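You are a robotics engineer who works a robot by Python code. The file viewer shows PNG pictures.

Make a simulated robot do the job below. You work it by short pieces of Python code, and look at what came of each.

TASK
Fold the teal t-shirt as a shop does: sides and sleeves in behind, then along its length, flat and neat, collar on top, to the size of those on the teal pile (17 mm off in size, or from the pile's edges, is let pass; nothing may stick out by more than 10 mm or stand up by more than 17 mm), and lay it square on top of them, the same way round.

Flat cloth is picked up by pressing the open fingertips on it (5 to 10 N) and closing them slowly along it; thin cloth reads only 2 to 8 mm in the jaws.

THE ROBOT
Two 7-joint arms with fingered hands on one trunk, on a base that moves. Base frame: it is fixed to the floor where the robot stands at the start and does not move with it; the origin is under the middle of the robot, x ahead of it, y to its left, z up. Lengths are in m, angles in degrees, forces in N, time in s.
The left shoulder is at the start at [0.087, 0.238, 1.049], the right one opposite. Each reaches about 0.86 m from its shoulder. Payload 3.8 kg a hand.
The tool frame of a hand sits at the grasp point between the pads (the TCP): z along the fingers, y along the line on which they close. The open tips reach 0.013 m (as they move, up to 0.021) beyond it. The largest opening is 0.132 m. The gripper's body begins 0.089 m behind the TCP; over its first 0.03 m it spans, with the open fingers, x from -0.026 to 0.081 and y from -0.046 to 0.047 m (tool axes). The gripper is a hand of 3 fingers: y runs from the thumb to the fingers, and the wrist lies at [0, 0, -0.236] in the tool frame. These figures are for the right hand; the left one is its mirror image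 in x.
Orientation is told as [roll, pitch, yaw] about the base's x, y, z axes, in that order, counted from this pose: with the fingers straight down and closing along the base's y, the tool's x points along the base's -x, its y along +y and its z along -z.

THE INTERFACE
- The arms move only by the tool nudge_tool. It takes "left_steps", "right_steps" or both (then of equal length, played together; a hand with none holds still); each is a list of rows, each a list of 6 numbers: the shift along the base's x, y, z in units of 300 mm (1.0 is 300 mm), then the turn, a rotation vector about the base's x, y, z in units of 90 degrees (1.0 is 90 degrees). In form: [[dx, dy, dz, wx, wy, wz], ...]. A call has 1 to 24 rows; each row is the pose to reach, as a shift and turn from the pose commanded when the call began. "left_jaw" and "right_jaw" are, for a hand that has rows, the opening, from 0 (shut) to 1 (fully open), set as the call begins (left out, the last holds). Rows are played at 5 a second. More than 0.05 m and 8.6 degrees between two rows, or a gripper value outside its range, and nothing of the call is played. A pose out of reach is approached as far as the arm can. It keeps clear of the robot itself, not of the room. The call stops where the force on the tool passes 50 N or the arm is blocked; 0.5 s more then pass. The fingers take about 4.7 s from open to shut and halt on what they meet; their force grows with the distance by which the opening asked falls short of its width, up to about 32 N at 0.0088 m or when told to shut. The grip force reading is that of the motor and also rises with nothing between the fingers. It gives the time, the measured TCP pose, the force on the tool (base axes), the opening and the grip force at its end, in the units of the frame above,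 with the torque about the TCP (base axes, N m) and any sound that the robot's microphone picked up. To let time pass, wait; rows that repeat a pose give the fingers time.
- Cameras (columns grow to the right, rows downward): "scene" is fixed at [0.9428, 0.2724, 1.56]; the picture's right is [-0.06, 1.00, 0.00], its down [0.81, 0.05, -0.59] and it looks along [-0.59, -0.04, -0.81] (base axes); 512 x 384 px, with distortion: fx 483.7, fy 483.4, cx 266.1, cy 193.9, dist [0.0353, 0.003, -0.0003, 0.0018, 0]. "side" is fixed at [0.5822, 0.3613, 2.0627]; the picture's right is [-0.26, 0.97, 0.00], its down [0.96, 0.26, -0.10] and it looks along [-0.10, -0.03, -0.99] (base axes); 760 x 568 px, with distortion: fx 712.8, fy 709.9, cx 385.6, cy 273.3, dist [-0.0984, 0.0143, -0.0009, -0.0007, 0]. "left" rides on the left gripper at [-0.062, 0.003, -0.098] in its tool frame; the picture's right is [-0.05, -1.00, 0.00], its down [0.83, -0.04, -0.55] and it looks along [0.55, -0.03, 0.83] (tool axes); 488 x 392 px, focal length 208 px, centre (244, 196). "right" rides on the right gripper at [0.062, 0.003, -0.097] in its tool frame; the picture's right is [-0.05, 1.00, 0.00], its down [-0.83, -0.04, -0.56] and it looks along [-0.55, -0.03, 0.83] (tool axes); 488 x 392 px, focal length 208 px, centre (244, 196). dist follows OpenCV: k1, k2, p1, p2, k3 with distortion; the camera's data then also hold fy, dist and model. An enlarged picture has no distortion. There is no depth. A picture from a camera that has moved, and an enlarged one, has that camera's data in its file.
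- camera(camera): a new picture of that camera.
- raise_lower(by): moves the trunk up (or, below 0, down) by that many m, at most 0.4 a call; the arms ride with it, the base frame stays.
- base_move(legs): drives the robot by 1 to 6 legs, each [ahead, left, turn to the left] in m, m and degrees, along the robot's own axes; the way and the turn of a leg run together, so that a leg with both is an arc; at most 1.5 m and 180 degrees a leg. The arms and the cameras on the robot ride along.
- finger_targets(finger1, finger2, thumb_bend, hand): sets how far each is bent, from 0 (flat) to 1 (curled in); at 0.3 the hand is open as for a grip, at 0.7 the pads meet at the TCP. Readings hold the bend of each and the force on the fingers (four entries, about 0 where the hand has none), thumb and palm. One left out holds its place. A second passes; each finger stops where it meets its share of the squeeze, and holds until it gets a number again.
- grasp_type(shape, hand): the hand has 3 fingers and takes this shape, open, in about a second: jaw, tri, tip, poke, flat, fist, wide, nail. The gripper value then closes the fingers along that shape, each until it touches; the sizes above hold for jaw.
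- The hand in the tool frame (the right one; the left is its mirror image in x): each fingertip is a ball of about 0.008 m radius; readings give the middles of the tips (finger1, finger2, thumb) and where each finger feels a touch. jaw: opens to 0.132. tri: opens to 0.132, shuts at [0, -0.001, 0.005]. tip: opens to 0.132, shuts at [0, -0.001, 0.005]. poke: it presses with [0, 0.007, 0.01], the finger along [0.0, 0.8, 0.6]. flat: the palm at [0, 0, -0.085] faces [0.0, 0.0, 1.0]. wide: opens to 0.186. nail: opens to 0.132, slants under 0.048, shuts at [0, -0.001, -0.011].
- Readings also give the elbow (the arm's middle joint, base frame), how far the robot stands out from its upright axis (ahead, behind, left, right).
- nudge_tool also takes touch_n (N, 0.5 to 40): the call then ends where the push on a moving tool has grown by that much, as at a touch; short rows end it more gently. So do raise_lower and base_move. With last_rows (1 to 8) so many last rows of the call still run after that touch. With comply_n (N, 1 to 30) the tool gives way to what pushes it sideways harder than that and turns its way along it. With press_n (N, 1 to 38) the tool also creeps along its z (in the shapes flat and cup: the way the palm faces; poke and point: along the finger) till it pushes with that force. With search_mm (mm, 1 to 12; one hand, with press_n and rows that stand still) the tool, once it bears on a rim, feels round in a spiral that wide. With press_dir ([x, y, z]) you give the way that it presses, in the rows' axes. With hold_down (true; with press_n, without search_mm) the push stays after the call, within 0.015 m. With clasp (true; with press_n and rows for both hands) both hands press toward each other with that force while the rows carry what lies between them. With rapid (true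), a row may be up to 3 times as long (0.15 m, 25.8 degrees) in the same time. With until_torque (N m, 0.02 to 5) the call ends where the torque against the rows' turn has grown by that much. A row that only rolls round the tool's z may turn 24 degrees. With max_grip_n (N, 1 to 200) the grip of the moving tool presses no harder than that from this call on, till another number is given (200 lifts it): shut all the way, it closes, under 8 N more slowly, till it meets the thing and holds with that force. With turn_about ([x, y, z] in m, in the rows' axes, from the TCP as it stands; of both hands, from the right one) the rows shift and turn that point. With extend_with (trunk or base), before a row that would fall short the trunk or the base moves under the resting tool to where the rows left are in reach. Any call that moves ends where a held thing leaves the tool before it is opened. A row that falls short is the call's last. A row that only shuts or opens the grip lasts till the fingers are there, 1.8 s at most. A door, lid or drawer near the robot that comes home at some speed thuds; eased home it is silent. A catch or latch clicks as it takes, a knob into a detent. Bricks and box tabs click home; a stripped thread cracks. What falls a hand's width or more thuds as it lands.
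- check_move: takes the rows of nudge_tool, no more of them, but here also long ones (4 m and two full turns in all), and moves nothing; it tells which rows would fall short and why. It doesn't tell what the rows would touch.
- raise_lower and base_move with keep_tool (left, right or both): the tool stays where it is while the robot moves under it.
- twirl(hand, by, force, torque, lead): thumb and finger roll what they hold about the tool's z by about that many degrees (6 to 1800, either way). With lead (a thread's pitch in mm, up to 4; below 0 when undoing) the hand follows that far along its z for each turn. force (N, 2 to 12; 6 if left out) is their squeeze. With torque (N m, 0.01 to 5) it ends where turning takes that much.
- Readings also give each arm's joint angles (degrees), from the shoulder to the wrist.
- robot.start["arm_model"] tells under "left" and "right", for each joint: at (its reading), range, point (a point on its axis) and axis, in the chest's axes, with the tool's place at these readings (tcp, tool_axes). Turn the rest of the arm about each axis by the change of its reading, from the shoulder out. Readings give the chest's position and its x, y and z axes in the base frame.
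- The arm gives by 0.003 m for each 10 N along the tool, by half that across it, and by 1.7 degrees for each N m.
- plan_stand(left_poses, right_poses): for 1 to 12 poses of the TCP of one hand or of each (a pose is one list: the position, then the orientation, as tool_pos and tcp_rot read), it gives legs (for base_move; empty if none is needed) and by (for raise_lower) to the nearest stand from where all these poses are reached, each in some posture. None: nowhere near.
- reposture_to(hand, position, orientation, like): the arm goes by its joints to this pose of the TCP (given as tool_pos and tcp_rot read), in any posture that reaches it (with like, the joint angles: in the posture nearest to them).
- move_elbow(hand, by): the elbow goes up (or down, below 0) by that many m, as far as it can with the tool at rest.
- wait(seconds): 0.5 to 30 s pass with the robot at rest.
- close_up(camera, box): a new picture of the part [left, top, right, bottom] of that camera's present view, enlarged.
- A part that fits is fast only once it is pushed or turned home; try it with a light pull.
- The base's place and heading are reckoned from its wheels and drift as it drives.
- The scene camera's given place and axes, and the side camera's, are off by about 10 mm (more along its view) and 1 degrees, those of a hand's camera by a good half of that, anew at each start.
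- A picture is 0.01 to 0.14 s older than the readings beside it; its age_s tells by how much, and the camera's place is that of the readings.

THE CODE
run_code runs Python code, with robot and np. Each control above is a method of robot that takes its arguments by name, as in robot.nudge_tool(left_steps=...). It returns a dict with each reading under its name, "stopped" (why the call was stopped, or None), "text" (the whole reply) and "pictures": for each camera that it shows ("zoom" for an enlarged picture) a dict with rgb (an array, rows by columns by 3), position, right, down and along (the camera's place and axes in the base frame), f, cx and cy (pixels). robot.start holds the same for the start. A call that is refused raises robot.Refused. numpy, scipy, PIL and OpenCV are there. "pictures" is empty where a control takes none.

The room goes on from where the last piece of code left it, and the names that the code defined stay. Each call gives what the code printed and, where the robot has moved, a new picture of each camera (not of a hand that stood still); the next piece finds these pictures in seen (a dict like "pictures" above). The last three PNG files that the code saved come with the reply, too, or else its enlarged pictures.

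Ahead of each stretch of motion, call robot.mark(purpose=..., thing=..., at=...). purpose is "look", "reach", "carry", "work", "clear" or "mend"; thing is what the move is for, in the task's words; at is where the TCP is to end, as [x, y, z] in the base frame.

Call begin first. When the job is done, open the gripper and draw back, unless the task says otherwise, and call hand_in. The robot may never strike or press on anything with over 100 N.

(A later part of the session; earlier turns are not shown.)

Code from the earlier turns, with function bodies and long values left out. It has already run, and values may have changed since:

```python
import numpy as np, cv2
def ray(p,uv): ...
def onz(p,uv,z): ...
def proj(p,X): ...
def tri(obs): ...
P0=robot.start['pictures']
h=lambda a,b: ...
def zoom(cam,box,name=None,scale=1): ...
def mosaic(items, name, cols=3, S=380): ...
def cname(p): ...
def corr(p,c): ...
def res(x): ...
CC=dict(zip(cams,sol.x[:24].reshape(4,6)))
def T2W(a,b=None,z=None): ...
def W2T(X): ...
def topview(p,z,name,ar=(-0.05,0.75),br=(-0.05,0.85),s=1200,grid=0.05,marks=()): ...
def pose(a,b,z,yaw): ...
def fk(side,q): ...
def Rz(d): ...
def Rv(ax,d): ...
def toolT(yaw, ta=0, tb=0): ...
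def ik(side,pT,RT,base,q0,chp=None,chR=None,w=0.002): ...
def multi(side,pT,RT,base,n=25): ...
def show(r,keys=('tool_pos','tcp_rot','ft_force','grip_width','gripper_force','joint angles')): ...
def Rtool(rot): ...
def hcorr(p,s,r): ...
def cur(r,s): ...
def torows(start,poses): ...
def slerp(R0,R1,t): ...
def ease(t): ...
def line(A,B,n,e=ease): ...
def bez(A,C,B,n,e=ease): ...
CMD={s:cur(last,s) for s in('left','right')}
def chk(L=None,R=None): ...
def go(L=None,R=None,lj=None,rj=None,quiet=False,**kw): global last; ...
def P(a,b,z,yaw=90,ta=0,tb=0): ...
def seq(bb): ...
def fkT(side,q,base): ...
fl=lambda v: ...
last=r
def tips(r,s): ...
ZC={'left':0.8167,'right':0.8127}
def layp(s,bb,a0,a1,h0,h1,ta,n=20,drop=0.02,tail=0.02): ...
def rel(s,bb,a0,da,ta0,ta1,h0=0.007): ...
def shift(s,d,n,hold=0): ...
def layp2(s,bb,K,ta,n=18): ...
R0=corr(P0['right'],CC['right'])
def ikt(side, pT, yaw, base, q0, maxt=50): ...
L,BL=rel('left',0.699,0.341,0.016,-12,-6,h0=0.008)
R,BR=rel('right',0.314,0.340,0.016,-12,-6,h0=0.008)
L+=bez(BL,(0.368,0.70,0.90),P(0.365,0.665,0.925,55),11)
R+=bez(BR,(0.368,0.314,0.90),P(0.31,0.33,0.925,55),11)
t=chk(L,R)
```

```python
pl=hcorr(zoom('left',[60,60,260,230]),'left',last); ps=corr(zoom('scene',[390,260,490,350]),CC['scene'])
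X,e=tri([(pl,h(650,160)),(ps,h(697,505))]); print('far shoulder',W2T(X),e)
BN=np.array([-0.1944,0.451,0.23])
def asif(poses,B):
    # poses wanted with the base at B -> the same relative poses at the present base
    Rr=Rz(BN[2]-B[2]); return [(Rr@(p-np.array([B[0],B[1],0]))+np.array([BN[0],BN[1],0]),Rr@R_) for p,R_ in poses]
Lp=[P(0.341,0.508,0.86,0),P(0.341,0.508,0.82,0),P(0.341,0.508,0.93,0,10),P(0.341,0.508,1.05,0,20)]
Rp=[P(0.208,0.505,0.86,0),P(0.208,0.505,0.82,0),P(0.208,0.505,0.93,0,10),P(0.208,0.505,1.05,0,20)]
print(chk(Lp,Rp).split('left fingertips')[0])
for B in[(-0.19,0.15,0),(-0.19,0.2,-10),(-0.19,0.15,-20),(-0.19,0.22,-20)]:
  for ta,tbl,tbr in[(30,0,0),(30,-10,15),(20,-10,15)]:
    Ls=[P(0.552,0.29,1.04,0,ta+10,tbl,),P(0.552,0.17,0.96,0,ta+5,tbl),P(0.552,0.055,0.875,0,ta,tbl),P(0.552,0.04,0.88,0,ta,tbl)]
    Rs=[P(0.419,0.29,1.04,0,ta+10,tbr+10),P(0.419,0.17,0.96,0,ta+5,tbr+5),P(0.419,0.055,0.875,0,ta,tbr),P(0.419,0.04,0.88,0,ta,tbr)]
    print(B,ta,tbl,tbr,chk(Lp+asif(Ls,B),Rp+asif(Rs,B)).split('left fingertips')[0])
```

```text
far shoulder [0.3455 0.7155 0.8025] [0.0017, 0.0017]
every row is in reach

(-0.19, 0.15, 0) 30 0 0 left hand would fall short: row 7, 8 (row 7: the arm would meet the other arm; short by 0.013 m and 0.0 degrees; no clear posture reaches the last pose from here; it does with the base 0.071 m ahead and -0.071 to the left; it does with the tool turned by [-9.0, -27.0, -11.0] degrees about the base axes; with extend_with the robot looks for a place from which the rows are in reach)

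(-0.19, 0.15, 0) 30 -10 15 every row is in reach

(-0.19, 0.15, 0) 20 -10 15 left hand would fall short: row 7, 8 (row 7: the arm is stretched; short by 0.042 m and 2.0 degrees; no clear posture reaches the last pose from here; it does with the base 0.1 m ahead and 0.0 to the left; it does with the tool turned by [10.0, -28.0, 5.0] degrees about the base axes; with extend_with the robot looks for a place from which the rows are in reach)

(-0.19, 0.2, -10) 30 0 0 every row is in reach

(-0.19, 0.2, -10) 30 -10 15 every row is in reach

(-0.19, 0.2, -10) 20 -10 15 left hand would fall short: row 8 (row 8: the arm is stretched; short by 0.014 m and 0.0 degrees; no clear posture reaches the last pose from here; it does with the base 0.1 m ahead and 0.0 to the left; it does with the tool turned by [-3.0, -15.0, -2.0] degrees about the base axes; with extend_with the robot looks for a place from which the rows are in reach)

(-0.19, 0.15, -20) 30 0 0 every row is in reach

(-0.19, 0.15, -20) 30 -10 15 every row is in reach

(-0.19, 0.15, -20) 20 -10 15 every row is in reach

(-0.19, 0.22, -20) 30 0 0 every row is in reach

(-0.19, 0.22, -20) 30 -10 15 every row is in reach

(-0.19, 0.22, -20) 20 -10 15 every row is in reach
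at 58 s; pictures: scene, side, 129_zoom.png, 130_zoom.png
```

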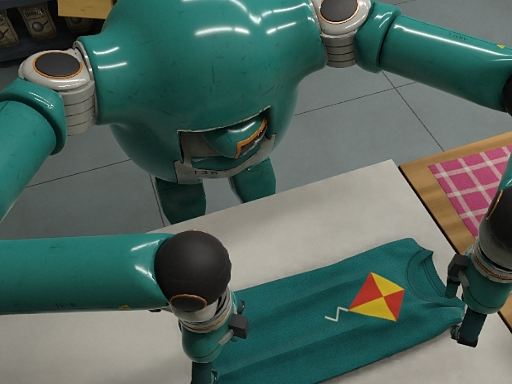

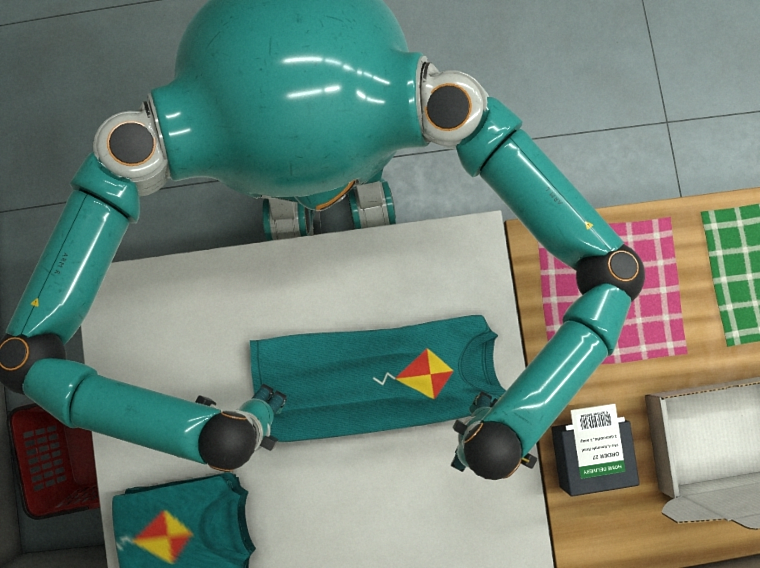

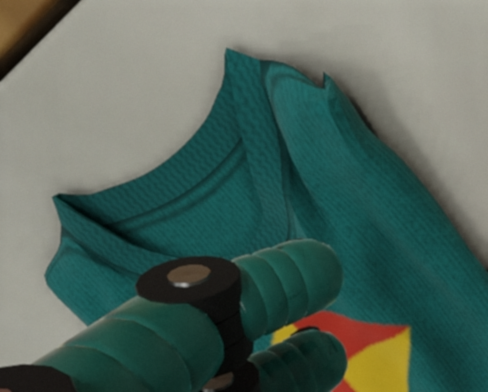

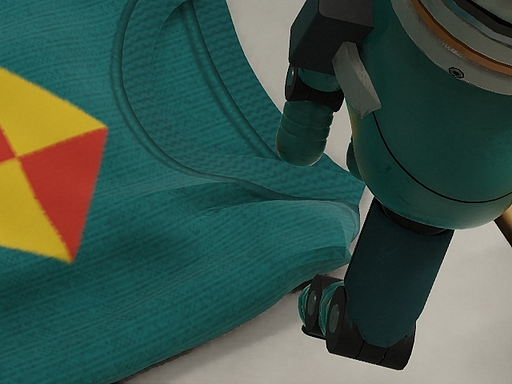

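```python
Lp=[P(0.341,0.508,0.86,0),P(0.341,0.508,0.82,0),P(0.341,0.60,0.93,0,8,-3),P(0.341,0.68,1.05,0,15,-5)]
Rp=[P(0.208,0.505,0.86,0),P(0.208,0.505,0.82,0),P(0.208,0.60,0.93,0,8,10),P(0.208,0.68,1.05,0,15,20)]
print(chk(Lp,Rp).split('left fingertips')[0])
for B in[(-0.19,0.15,-15),(-0.19,0.2,-15),(-0.19,0.15,-20),(-0.19,0.2,-20),(-0.19,0.2,-25)]:
  for ta,tbl,tbr in[(25,0,15),(20,0,15),(15,0,15),(15,-8,15),(10,-8,20)]:
    Ls=[P(0.556,0.31,1.04,0,28,-5),P(0.556,0.17,0.96,0,(ta+28)/2,tbl),P(0.556,0.055,0.875,0,ta,tbl),P(0.556,0.035,0.88,0,ta,tbl)]
    Rs=[P(0.423,0.31,1.04,0,30,25),P(0.423,0.17,0.96,0,(ta+30)/2,20),P(0.423,0.055,0.875,0,ta,tbr),P(0.423,0.035,0.88,0,ta,tbr)]
    t=chk(Lp+asif(Ls,B),Rp+asif(Rs,B)).split('left fingertips')[0]
    print(B,ta,tbl,tbr,' | '.join(x[:110] for x in t.strip().split('\n')))
```

```text
every row is in reach

(-0.19, 0.15, -15) 25 0 15 every row is in reach
(-0.19, 0.15, -15) 20 0 15 every row is in reach
(-0.19, 0.15, -15) 15 0 15 left hand would fall short: row 8 (row 8: the arm is stretched; short by 0.007 m and 0.0 degrees; the last pos
(-0.19, 0.15, -15) 15 -8 15 every row is in reach
(-0.19, 0.15, -15) 10 -8 20 left hand would fall short: row 8 (row 8: the arm is stretched; short by 0.01 m and 0.0 degrees; no clear post
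(-0.19, 0.2, -15) 25 0 15 every row is in reach
(-0.19, 0.2, -15) 20 0 15 left hand would fall short: row 7, 8 (row 7: the arm is stretched; short by 0.004 m and 0.0 degrees; no clear 
(-0.19, 0.2, -15) 15 0 15 left hand would fall short: row 7, 8 (row 7: the arm is stretched; short by 0.035 m and 2.0 degrees; no clear 
(-0.19, 0.2, -15) 15 -8 15 left hand would fall short: row 8 (row 8: the arm is stretched; short by 0.02 m and 0.0 degrees; no clear post
(-0.19, 0.2, -15) 10 -8 20 left hand would fall short: row 7, 8 (row 7: the arm is stretched; short by 0.033 m and 2.0 degrees; no clear 
(-0.19, 0.15, -20) 25 0 15 every row is in reach
(-0.19, 0.15, -20) 20 0 15 every row is in reach
(-0.19, 0.15, -20) 15 0 15 every row is in reach
(-0.19, 0.15, -20) 15 -8 15 every row is in reach
(-0.19, 0.15, -20) 10 -8 20 every row is in reach
(-0.19, 0.2, -20) 25 0 15 every row is in reach
(-0.19, 0.2, -20) 20 0 15 every row is in reach
(-0.19, 0.2, -20) 15 0 15 left hand would fall short: row 8 (row 8: the arm is stretched; short by 0.016 m and 0.0 degrees; no clear pos
(-0.19, 0.2, -20) 15 -8 15 every row is in reach
(-0.19, 0.2, -20) 10 -8 20 left hand would fall short: row 8 (row 8: the arm is stretched; short by 0.016 m and 0.0 degrees; no clear pos
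(-0.19, 0.2, -25) 25 0 15 every row is in reach
(-0.19, 0.2, -25) 20 0 15 every row is in reach
(-0.19, 0.2, -25) 15 0 15 every row is in reach
(-0.19, 0.2, -25) 15 -8 15 every row is in reach
(-0.19, 0.2, -25) 10 -8 20 every row is in reach
at 58 s; pictures: scene, side
```

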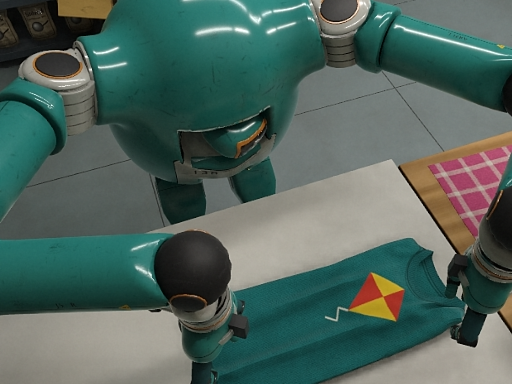

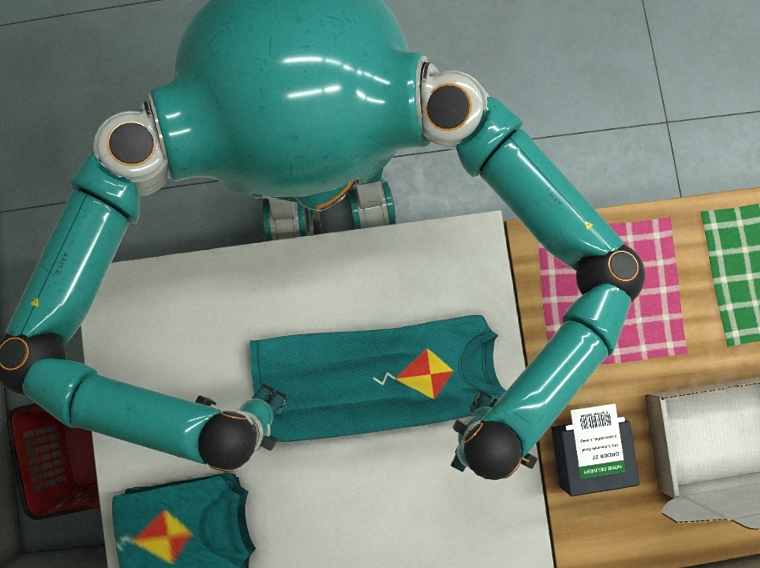

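```python
L=bez(CMD['left'],(0.35,0.53,0.915),P(0.341,0.509,0.852,0),12); R=bez(CMD['right'],(0.21,0.45,0.915),P(0.208,0.506,0.850,0),12)
t=chk(L,R); print(t)
if t.startswith('every'):
    robot.mark(purpose='reach',thing='teal t-shirt, middle of its length',at=fl(T2W(*L[-1][0])))
    r=go(L,R)
    for s in('left','right'):
        _=topview(hcorr(seen[s] if False else r['pictures'][s],s,r),ZC[s]-0.004,'t'+s,ar=(0.12,0.42),br=(0.35,0.68),s=2800,grid=0.025,marks=[W2T(x)[:2] for x in tips(r,s)])
```

```text
every row is in reach
left fingertips at the last pose, as now bent (base frame): [[0.71, 0.402, 0.843], [0.688, 0.393, 0.843], [0.721, 0.345, 0.844]]
right fingertips at the last pose, as now bent (base frame): [[0.567, 0.337, 0.842], [0.589, 0.347, 0.842], [0.6, 0.29, 0.843]]
t 61.0 stopped: None
  left T [0.341  0.5086 0.8479] tcp_rot=[0.2, -0.3, 22.8] ft_force=[-0.1, 0.2, 0.0] grip_width=0.0399 gripper_force=0.0 joint angles=[109.8, 44.7, -66.6, 89.8, -91.8, 95.7, -21.3]
  right T [0.2079 0.5053 0.8475] tcp_rot=[0.0, 0.2, 22.9] ft_force=[0.0, 0.1, 0.1] grip_width=0.0395 gripper_force=0.0 joint angles=[121.4, 34.0, -77.9, 104.7, 95.6, -86.6, 7.2]
Traceback (most recent call last):
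  File "code42", line 8, in <module>
    _=topview(hcorr(seen[s] if False else r['pictures'][s],s,r),ZC[s]-0.004,'t'+s,ar=(0.12,0.42),br=(0.35,0.68),s=2800,grid=0.025,marks=[W2T(x)[:2] for x in tips(r,s)])
                                          ~~~~~~~~~~~~~^^^
KeyError: 'left'
at 61 s; pictures: scene, right, left, side
```

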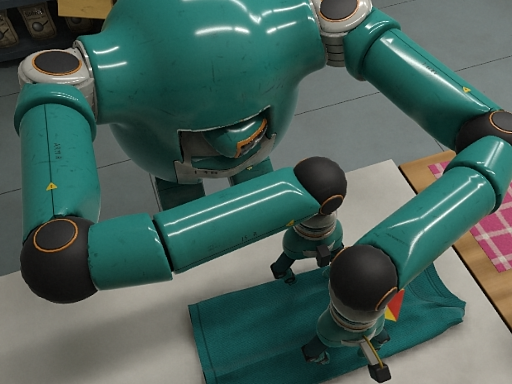

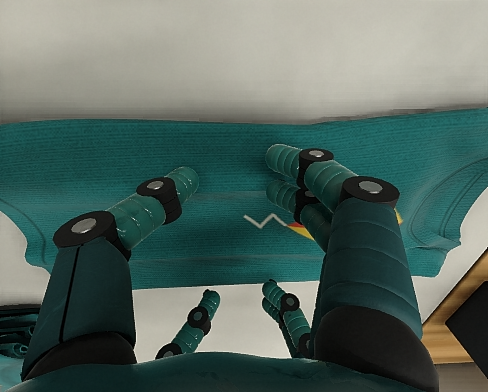

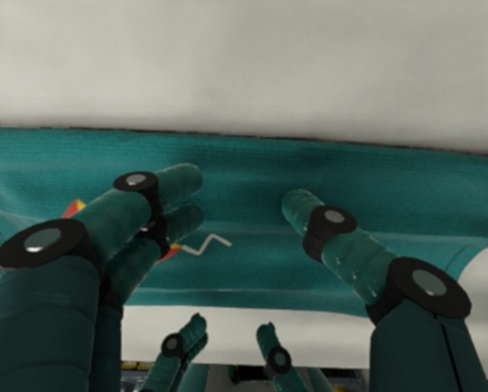

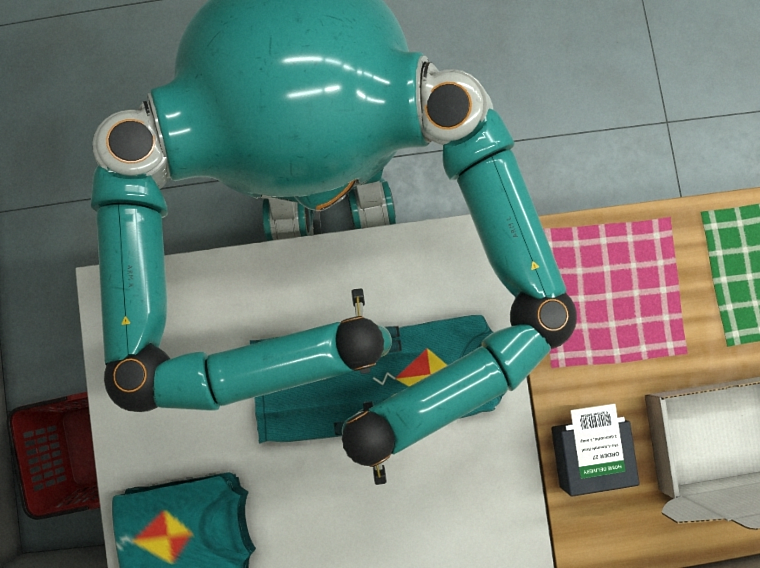

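```python
CMD={s:cur(last,s) for s in('left','right')}
for s in('left','right'):
    _=topview(hcorr(seen[s],s,last),ZC[s]-0.003,'t'+s,ar=(0.12,0.42),br=(0.35,0.68),s=2800,grid=0.025,marks=[W2T(x)[:2] for x in tips(last,s)])
```

```text
at 61 s; pictures: tleft.png, tright.png
```

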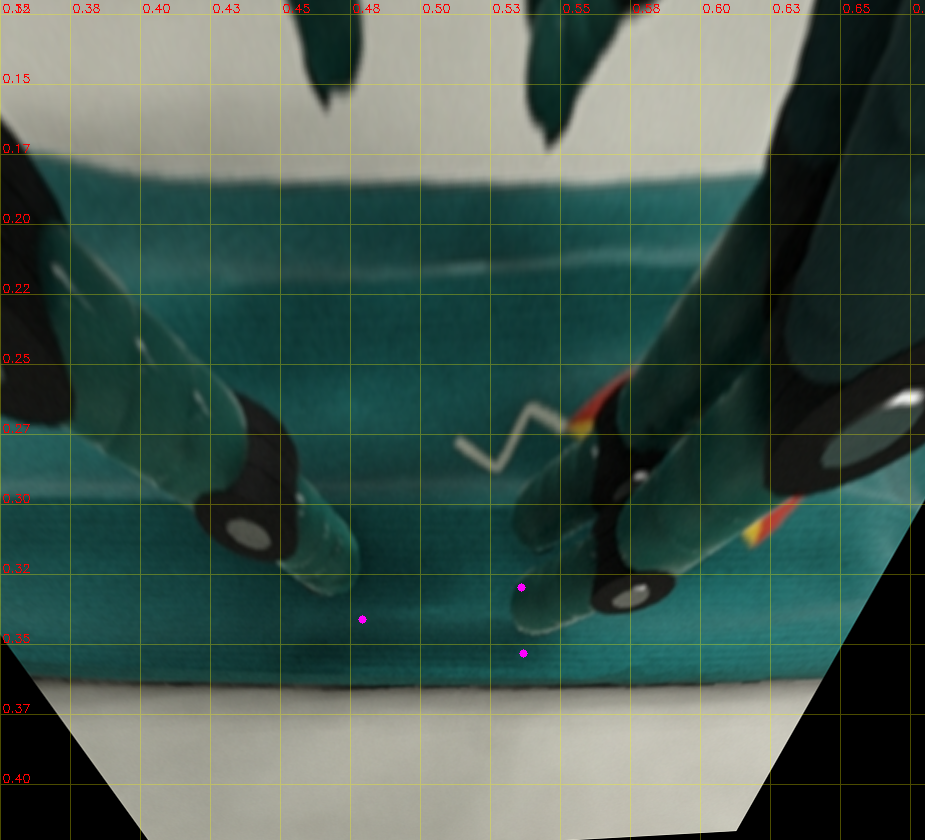

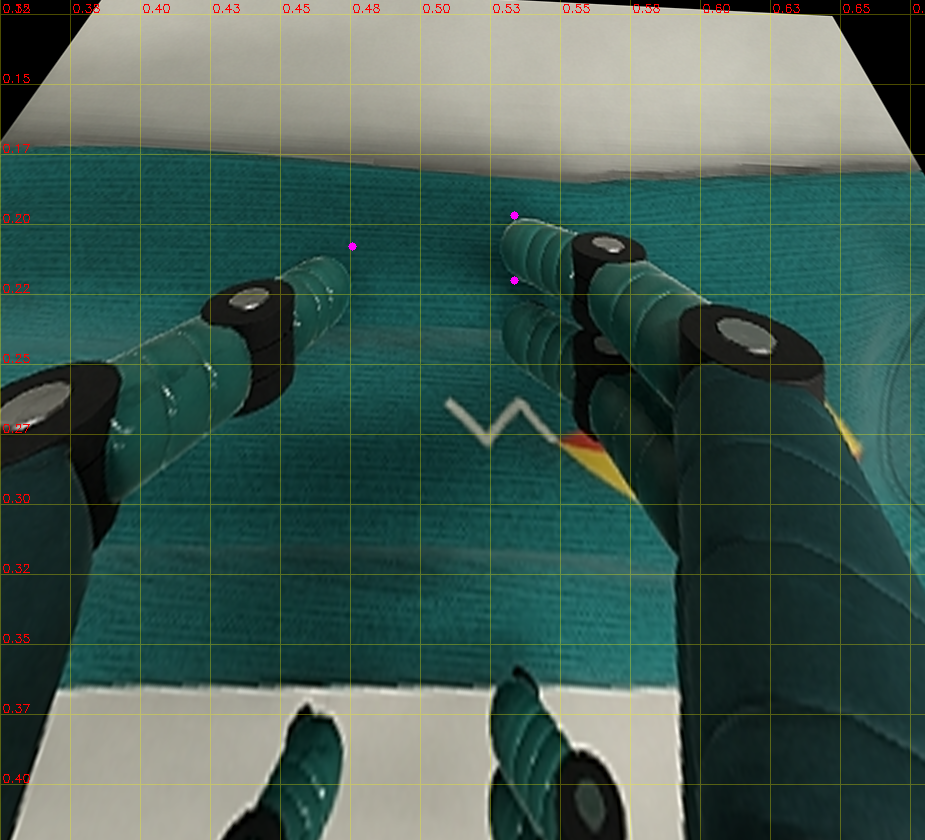

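```python
robot.mark(purpose='reach',thing='teal t-shirt, middle of its length',at=fl(T2W(0.342,0.513,0.819)))
r=go(line(CMD['left'],P(0.342,0.513,ZC['left']+0.008,0),4),line(CMD['right'],P(0.204,0.509,ZC['right']+0.008,0),4),quiet=True)
r=go([CMD['left']]*6,[CMD['right']]*6,press_n=8)
```

```text
t 64.0 stopped: None
  left T [0.3421 0.5133 0.8177] tcp_rot=[0.0, 0.1, 22.9] ft_force=[-0.5, 1.3, 8.7] grip_width=0.0391 gripper_force=0.1 joint angles=[107.0, 44.5, -67.7, 89.4, -93.7, 93.2, -22.3]
  right T [0.2044 0.5094 0.8139] tcp_rot=[0.2, -0.2, 22.9] ft_force=[1.0, -0.7, 7.4] grip_width=0.0403 gripper_force=0.1 joint angles=[119.4, 32.4, -81.1, 105.0, 92.0, -83.4, 8.5]
at 64 s; pictures: scene, right, left, side
```

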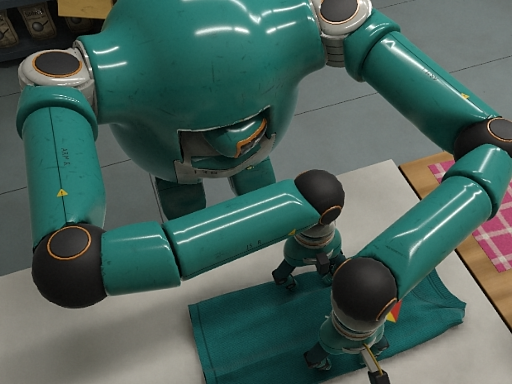

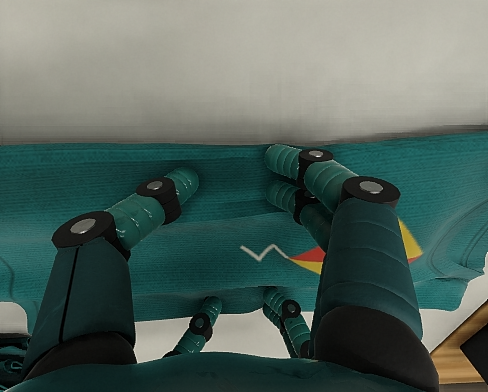

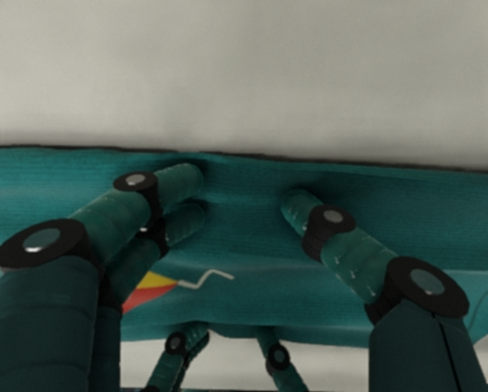

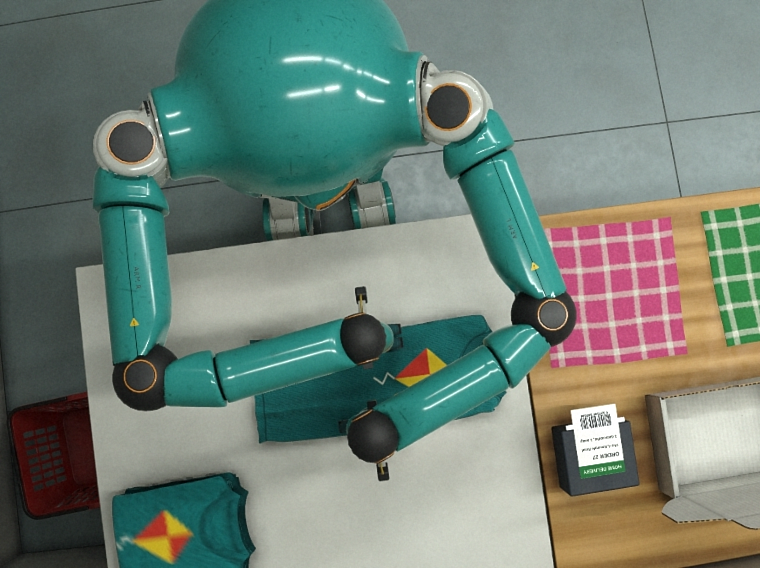

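```python
robot.mark(purpose='work',thing='teal t-shirt, pinch the middle of its length',at=fl(T2W(0.342,0.532,0.818)))
r=go(shift('left',(0,0.019,0),7,3),shift('right',(0,0.019,0),7,3),lj=0,rj=0,press_n=8)
zoom('left',[100,70,400,350],'left',2); zoom('right',[100,70,400,350],'right',2);
```

```text
t 66.5 stopped: None
  left T [0.3423 0.5322 0.8181] tcp_rot=[0.0, 0.1, 22.9] ft_force=[0.2, -0.1, 5.5] grip_width=0.003 gripper_force=32.0 joint angles=[106.1, 47.5, -67.2, 91.3, -93.4, 93.1, -23.4]
  right T [0.2041 0.5296 0.8145] tcp_rot=[0.4, -0.2, 23.0] ft_force=[-0.5, 1.4, 7.5] grip_width=0.0015 gripper_force=32.4 joint angles=[120.0, 29.2, -80.8, 101.7, 92.0, -83.6, 8.4]
at 67 s; pictures: scene, right, left, side, left.png, right.png
```

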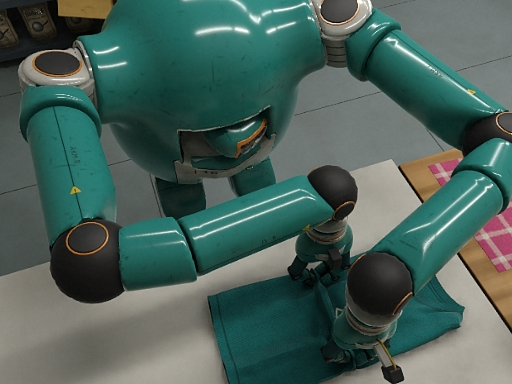

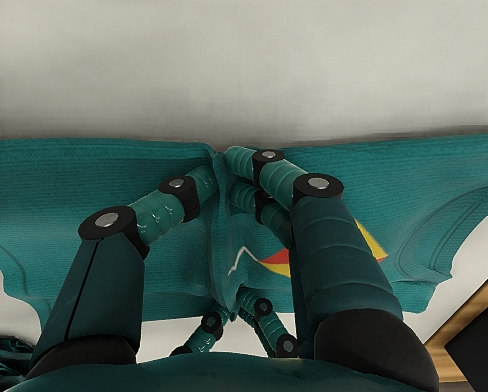

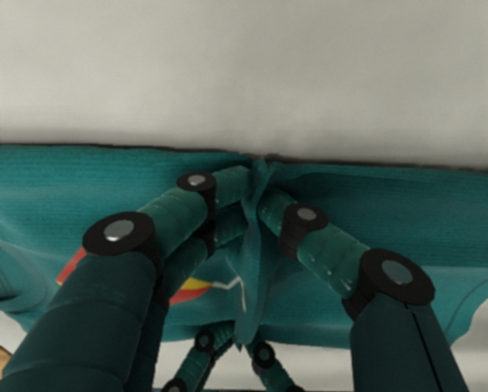

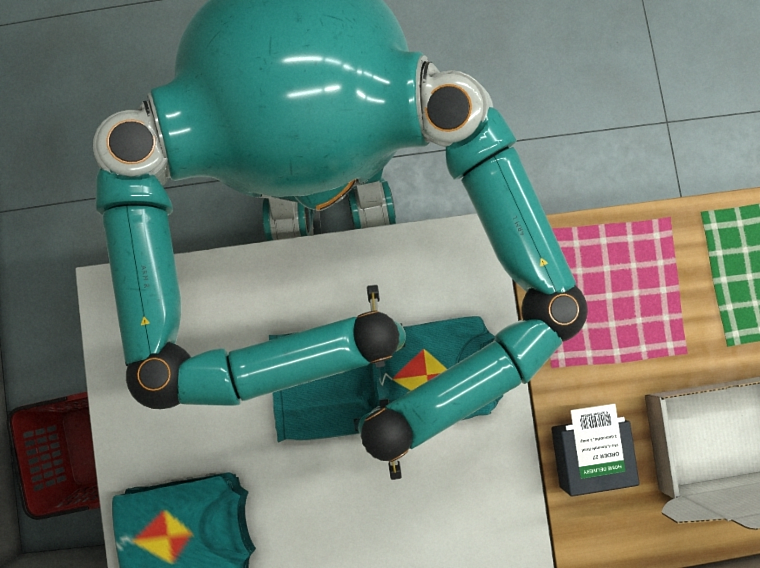

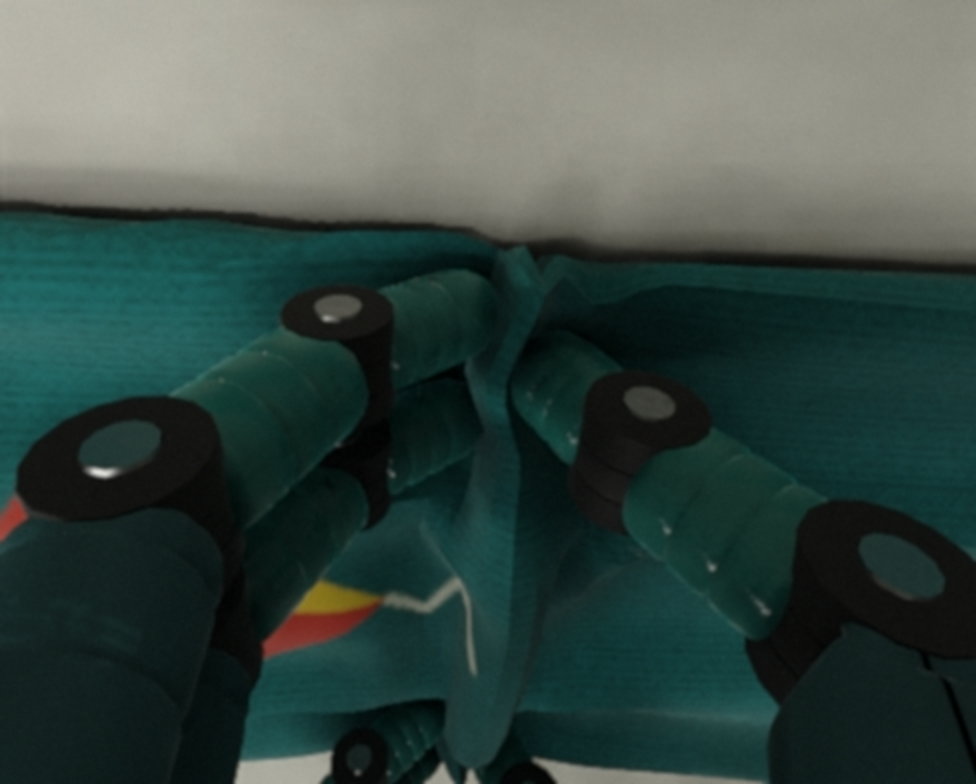

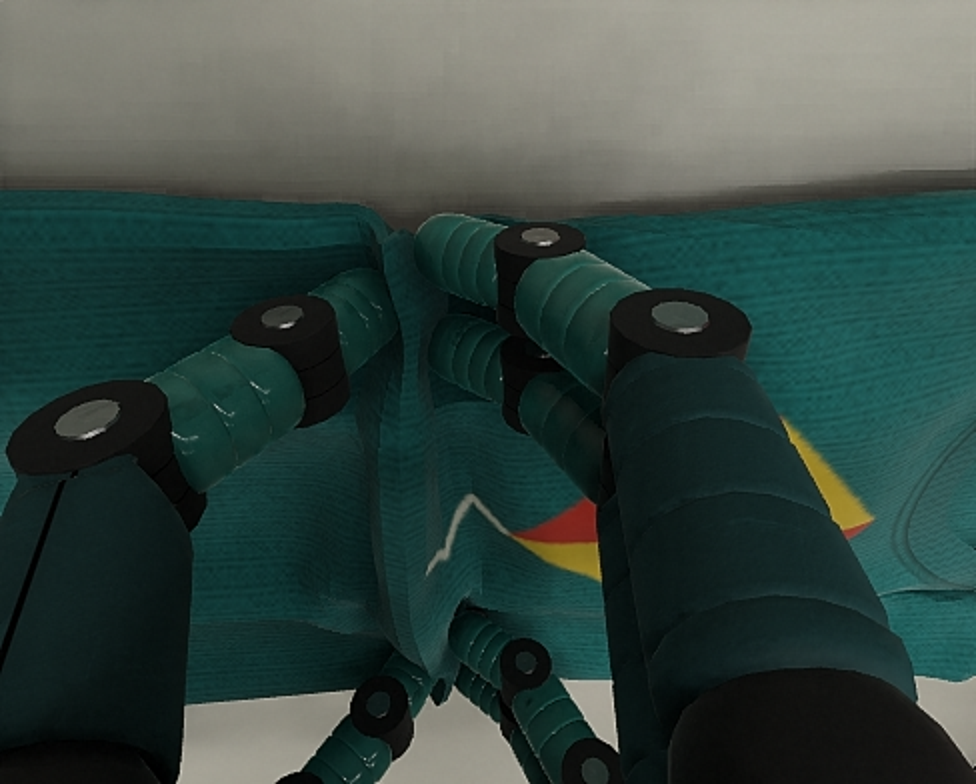

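```python
robot.mark(purpose='work',thing='teal t-shirt, fold along its length',at=fl(T2W(0.342,0.69,1.06)))
L=line(CMD['left'],P(0.3425,0.582,0.902,0,4,-2),7); R=line(CMD['right'],P(0.2035,0.579,0.898,0,4,6),7)
t=chk(L,R); print(t)
if t.startswith('every'):
    r=go(L,R)
    zoom('left',[60,50,440,360],'left',2); zoom('right',[60,50,440,360],'right',2);
```

```text
every row is in reach
left fingertips at the last pose, as now bent (base frame): [[0.693, 0.447, 0.894], [0.671, 0.438, 0.893], [0.689, 0.426, 0.896]]
right fingertips at the last pose, as now bent (base frame): [[0.545, 0.38, 0.889], [0.567, 0.39, 0.89], [0.563, 0.367, 0.888]]
t 68.5 stopped: None
  left T [0.3421 0.5827 0.8983] tcp_rot=[-1.9, -3.8, 23.0] ft_force=[0.1, -0.1, -0.4] grip_width=0.0027 gripper_force=32.2 joint angles=[109.3, 58.6, -61.4, 98.6, -88.6, 96.8, -25.3]
  right T [0.2037 0.5771 0.8941] tcp_rot=[5.8, -3.6, 22.8] ft_force=[0.2, 0.0, 0.2] grip_width=0.0023 gripper_force=31.7 joint angles=[126.6, 26.5, -73.7, 98.4, 94.8, -86.0, 10.1]
at 69 s; pictures: scene, right, left, side, left.png, right.png
```

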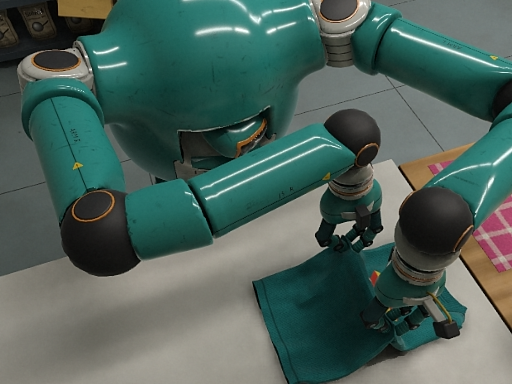

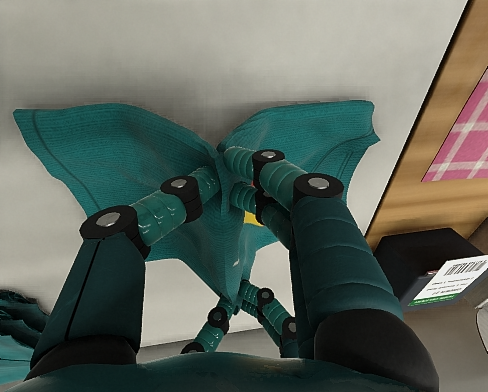

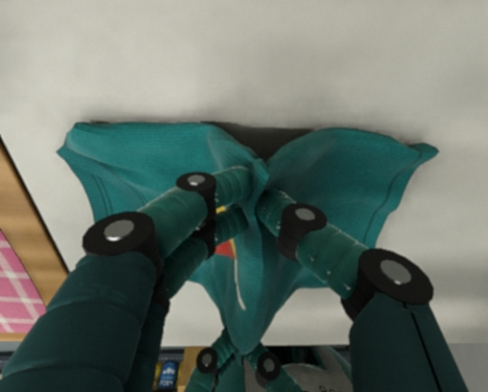

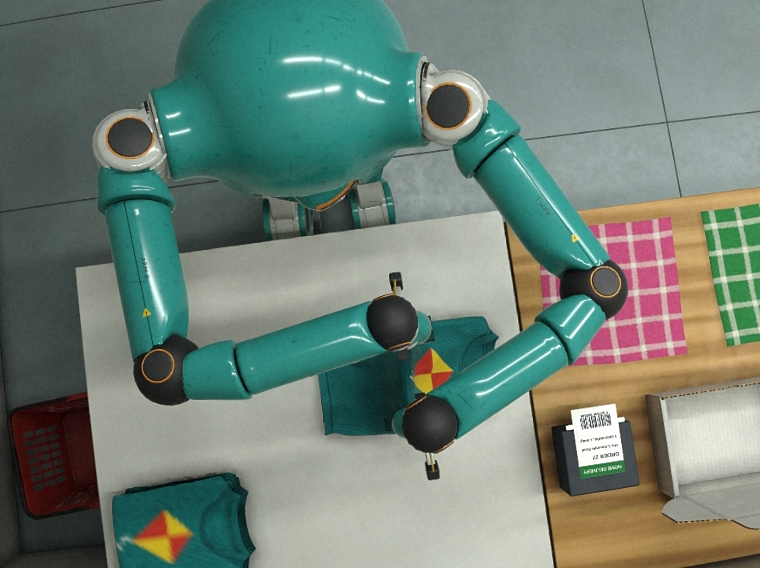

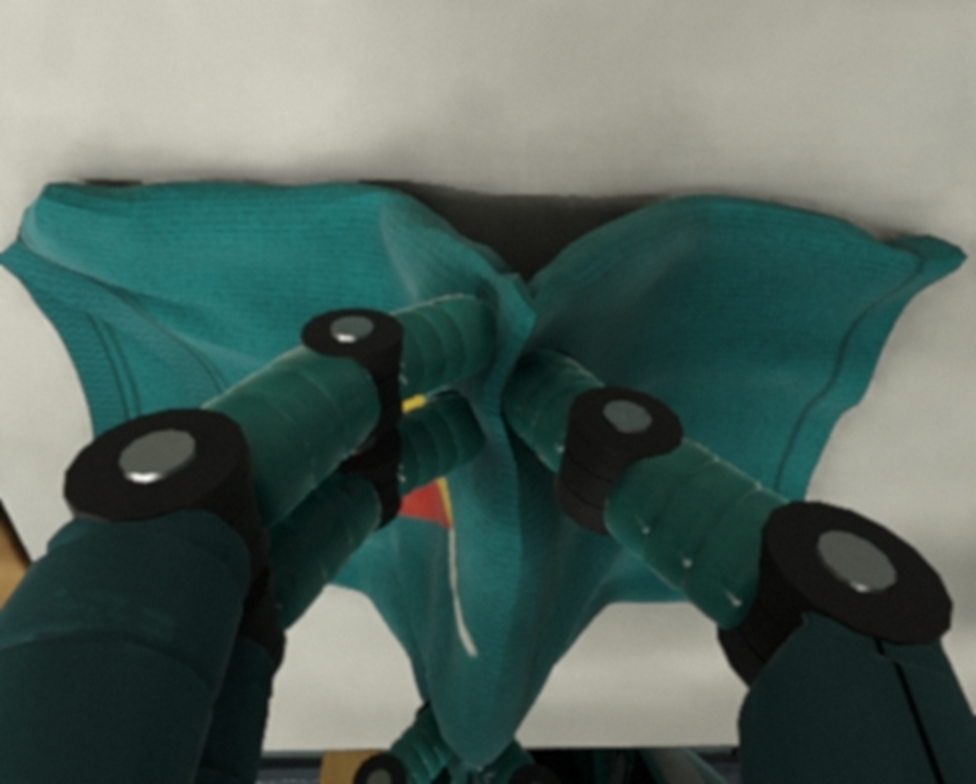

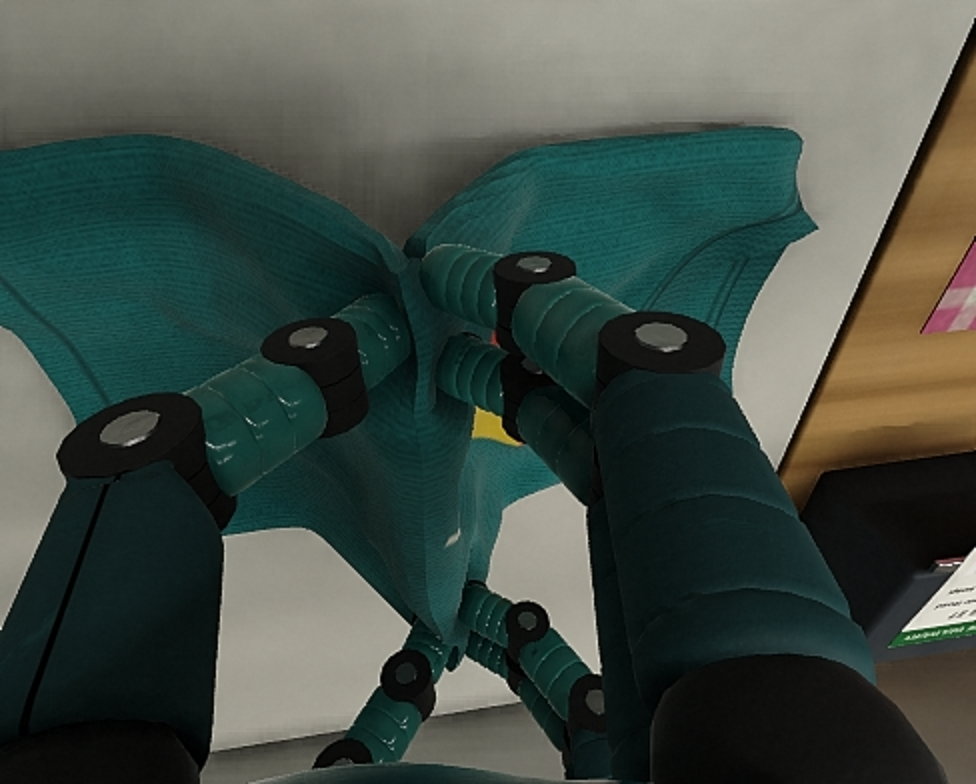

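```python
L=line(CMD['left'],P(0.3425,0.693,1.058,0,12,-4),13); R=line(CMD['right'],P(0.2035,0.690,1.054,0,12,20),13)
t=chk(L,R); print(t)
if t.startswith('every'):
    r=go(L,R)
    zoom('left',[130,60,380,330],'left',2); zoom('right',[110,60,360,330],'right',2); zoom('scene',[330,170,512,384],'a',2)
```

```text
every row is in reach
left fingertips at the last pose, as now bent (base frame): [[0.65, 0.549, 1.052], [0.629, 0.54, 1.047], [0.646, 0.528, 1.053]]
right fingertips at the last pose, as now bent (base frame): [[0.502, 0.483, 1.044], [0.523, 0.493, 1.049], [0.52, 0.472, 1.041]]
t 71.8 stopped: None
  left T [0.3424 0.6942 1.054 ] tcp_rot=[-3.9, -11.7, 22.7] ft_force=[0.2, -0.4, -0.7] grip_width=0.0027 gripper_force=32.2 joint angles=[121.4, 76.7, -56.5, 96.2, -78.9, 104.2, -39.9]
  right T [0.2034 0.6888 1.0496] tcp_rot=[19.9, -11.7, 23.0] ft_force=[0.8, 0.4, 0.1] grip_width=0.0027 gripper_force=32.0 joint angles=[141.8, 17.9, -64.1, 81.0, 96.2, -84.3, 6.0]
at 72 s; pictures: scene, right, left, side, left.png, right.png, a.png
```

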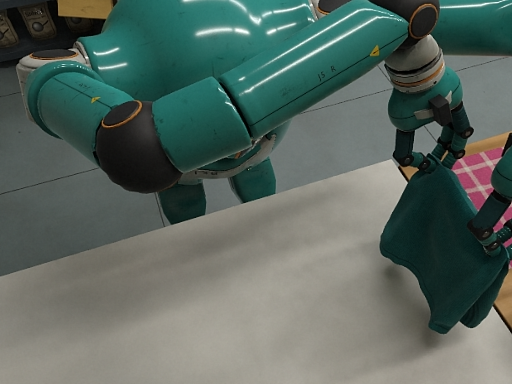

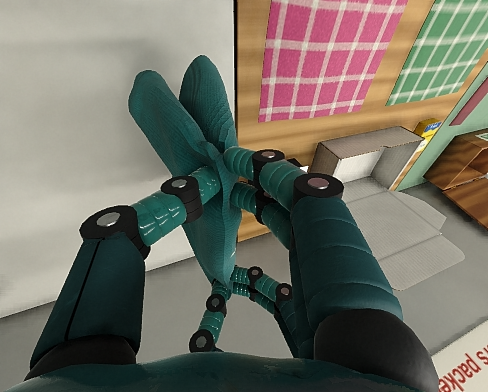

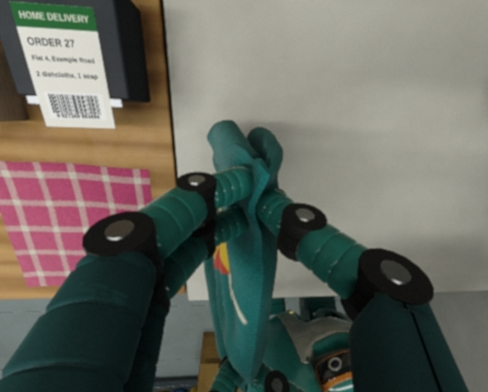

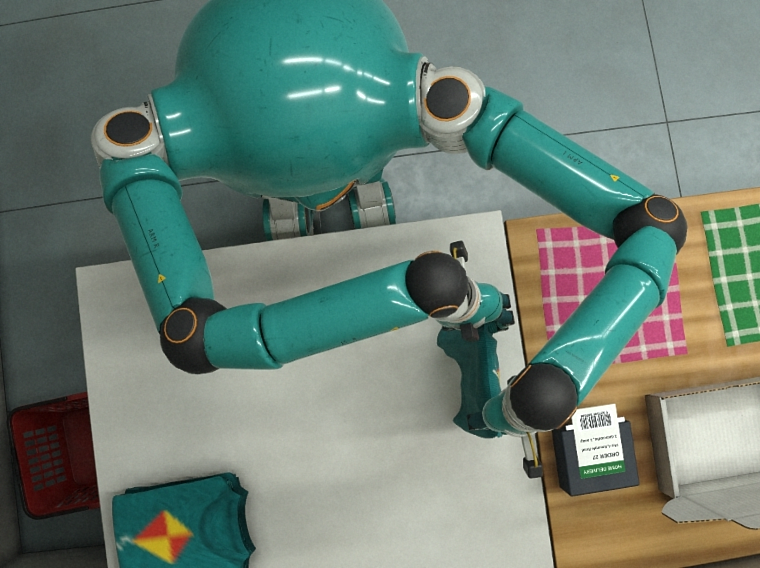

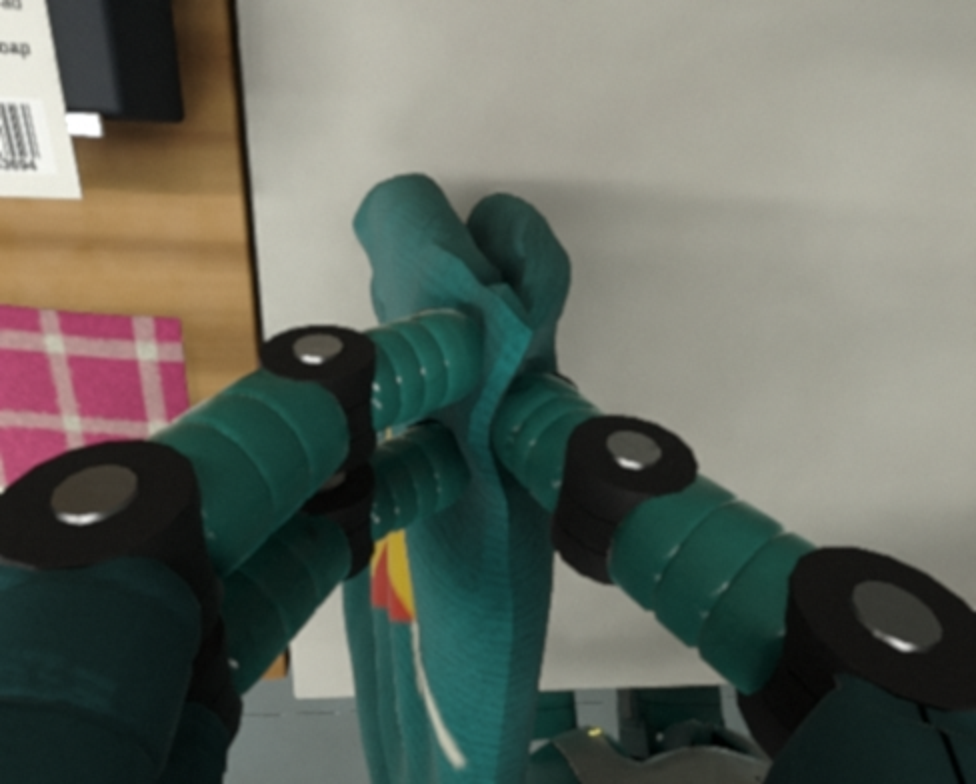

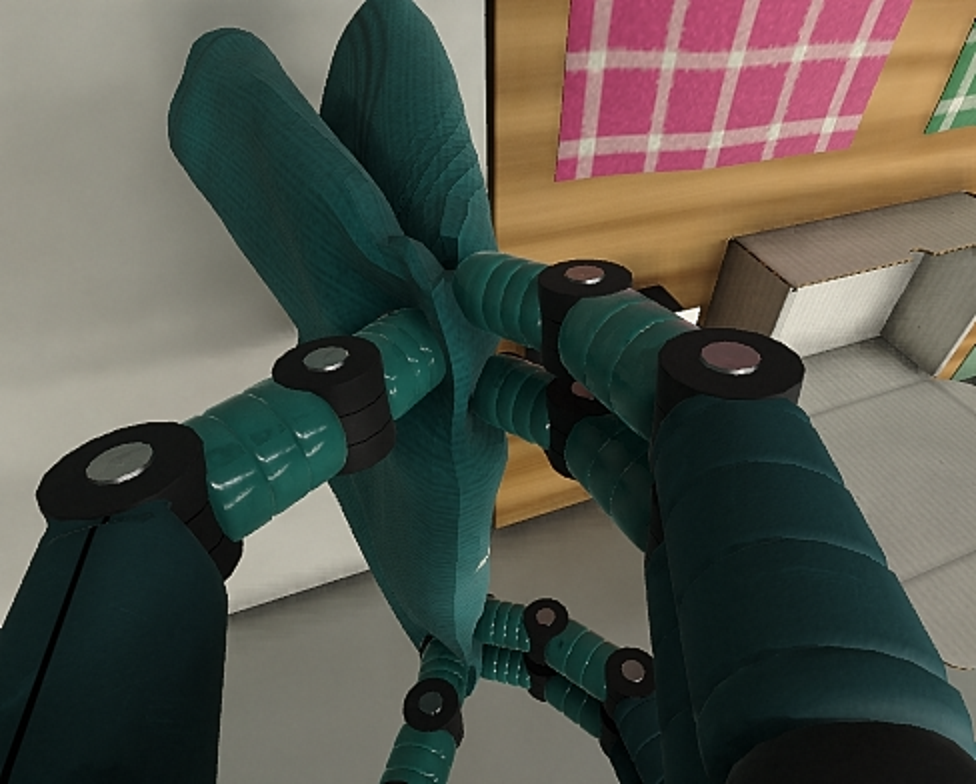

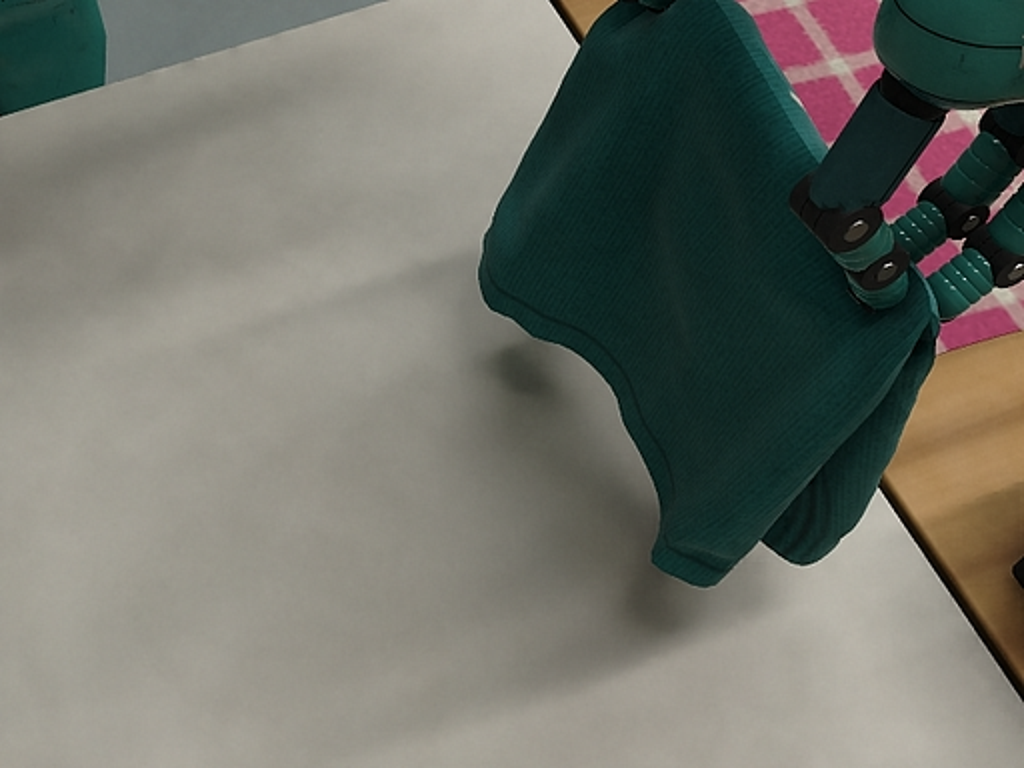

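```python
ps=corr(zoom('scene',[330,170,512,384]),CC['scene']); pd=corr(zoom('side',[410,300,540,450],'a',1),CC['side'])
for z in(0.83,0.85): print(z,W2T(onz(ps,[h(482,285),h(705,586),h(655,555),h(808,565)],z)))
_=topview(pd,0.84,'top',ar=(0.1,0.42),br=(0.55,0.8),s=2800,grid=0.025)
```

```text
0.83 [[0.1949 0.6426 0.83  ]
 [0.3603 0.6628 0.83  ]
 [0.3408 0.6499 0.83  ]
 [0.3674 0.7094 0.83  ]]
0.85 [[0.2039 0.634  0.85  ]
 [0.3648 0.6536 0.85  ]
 [0.3459 0.6411 0.85  ]
 [0.3717 0.699  0.85  ]]
at 73 s; pictures: a.png, top.png
```

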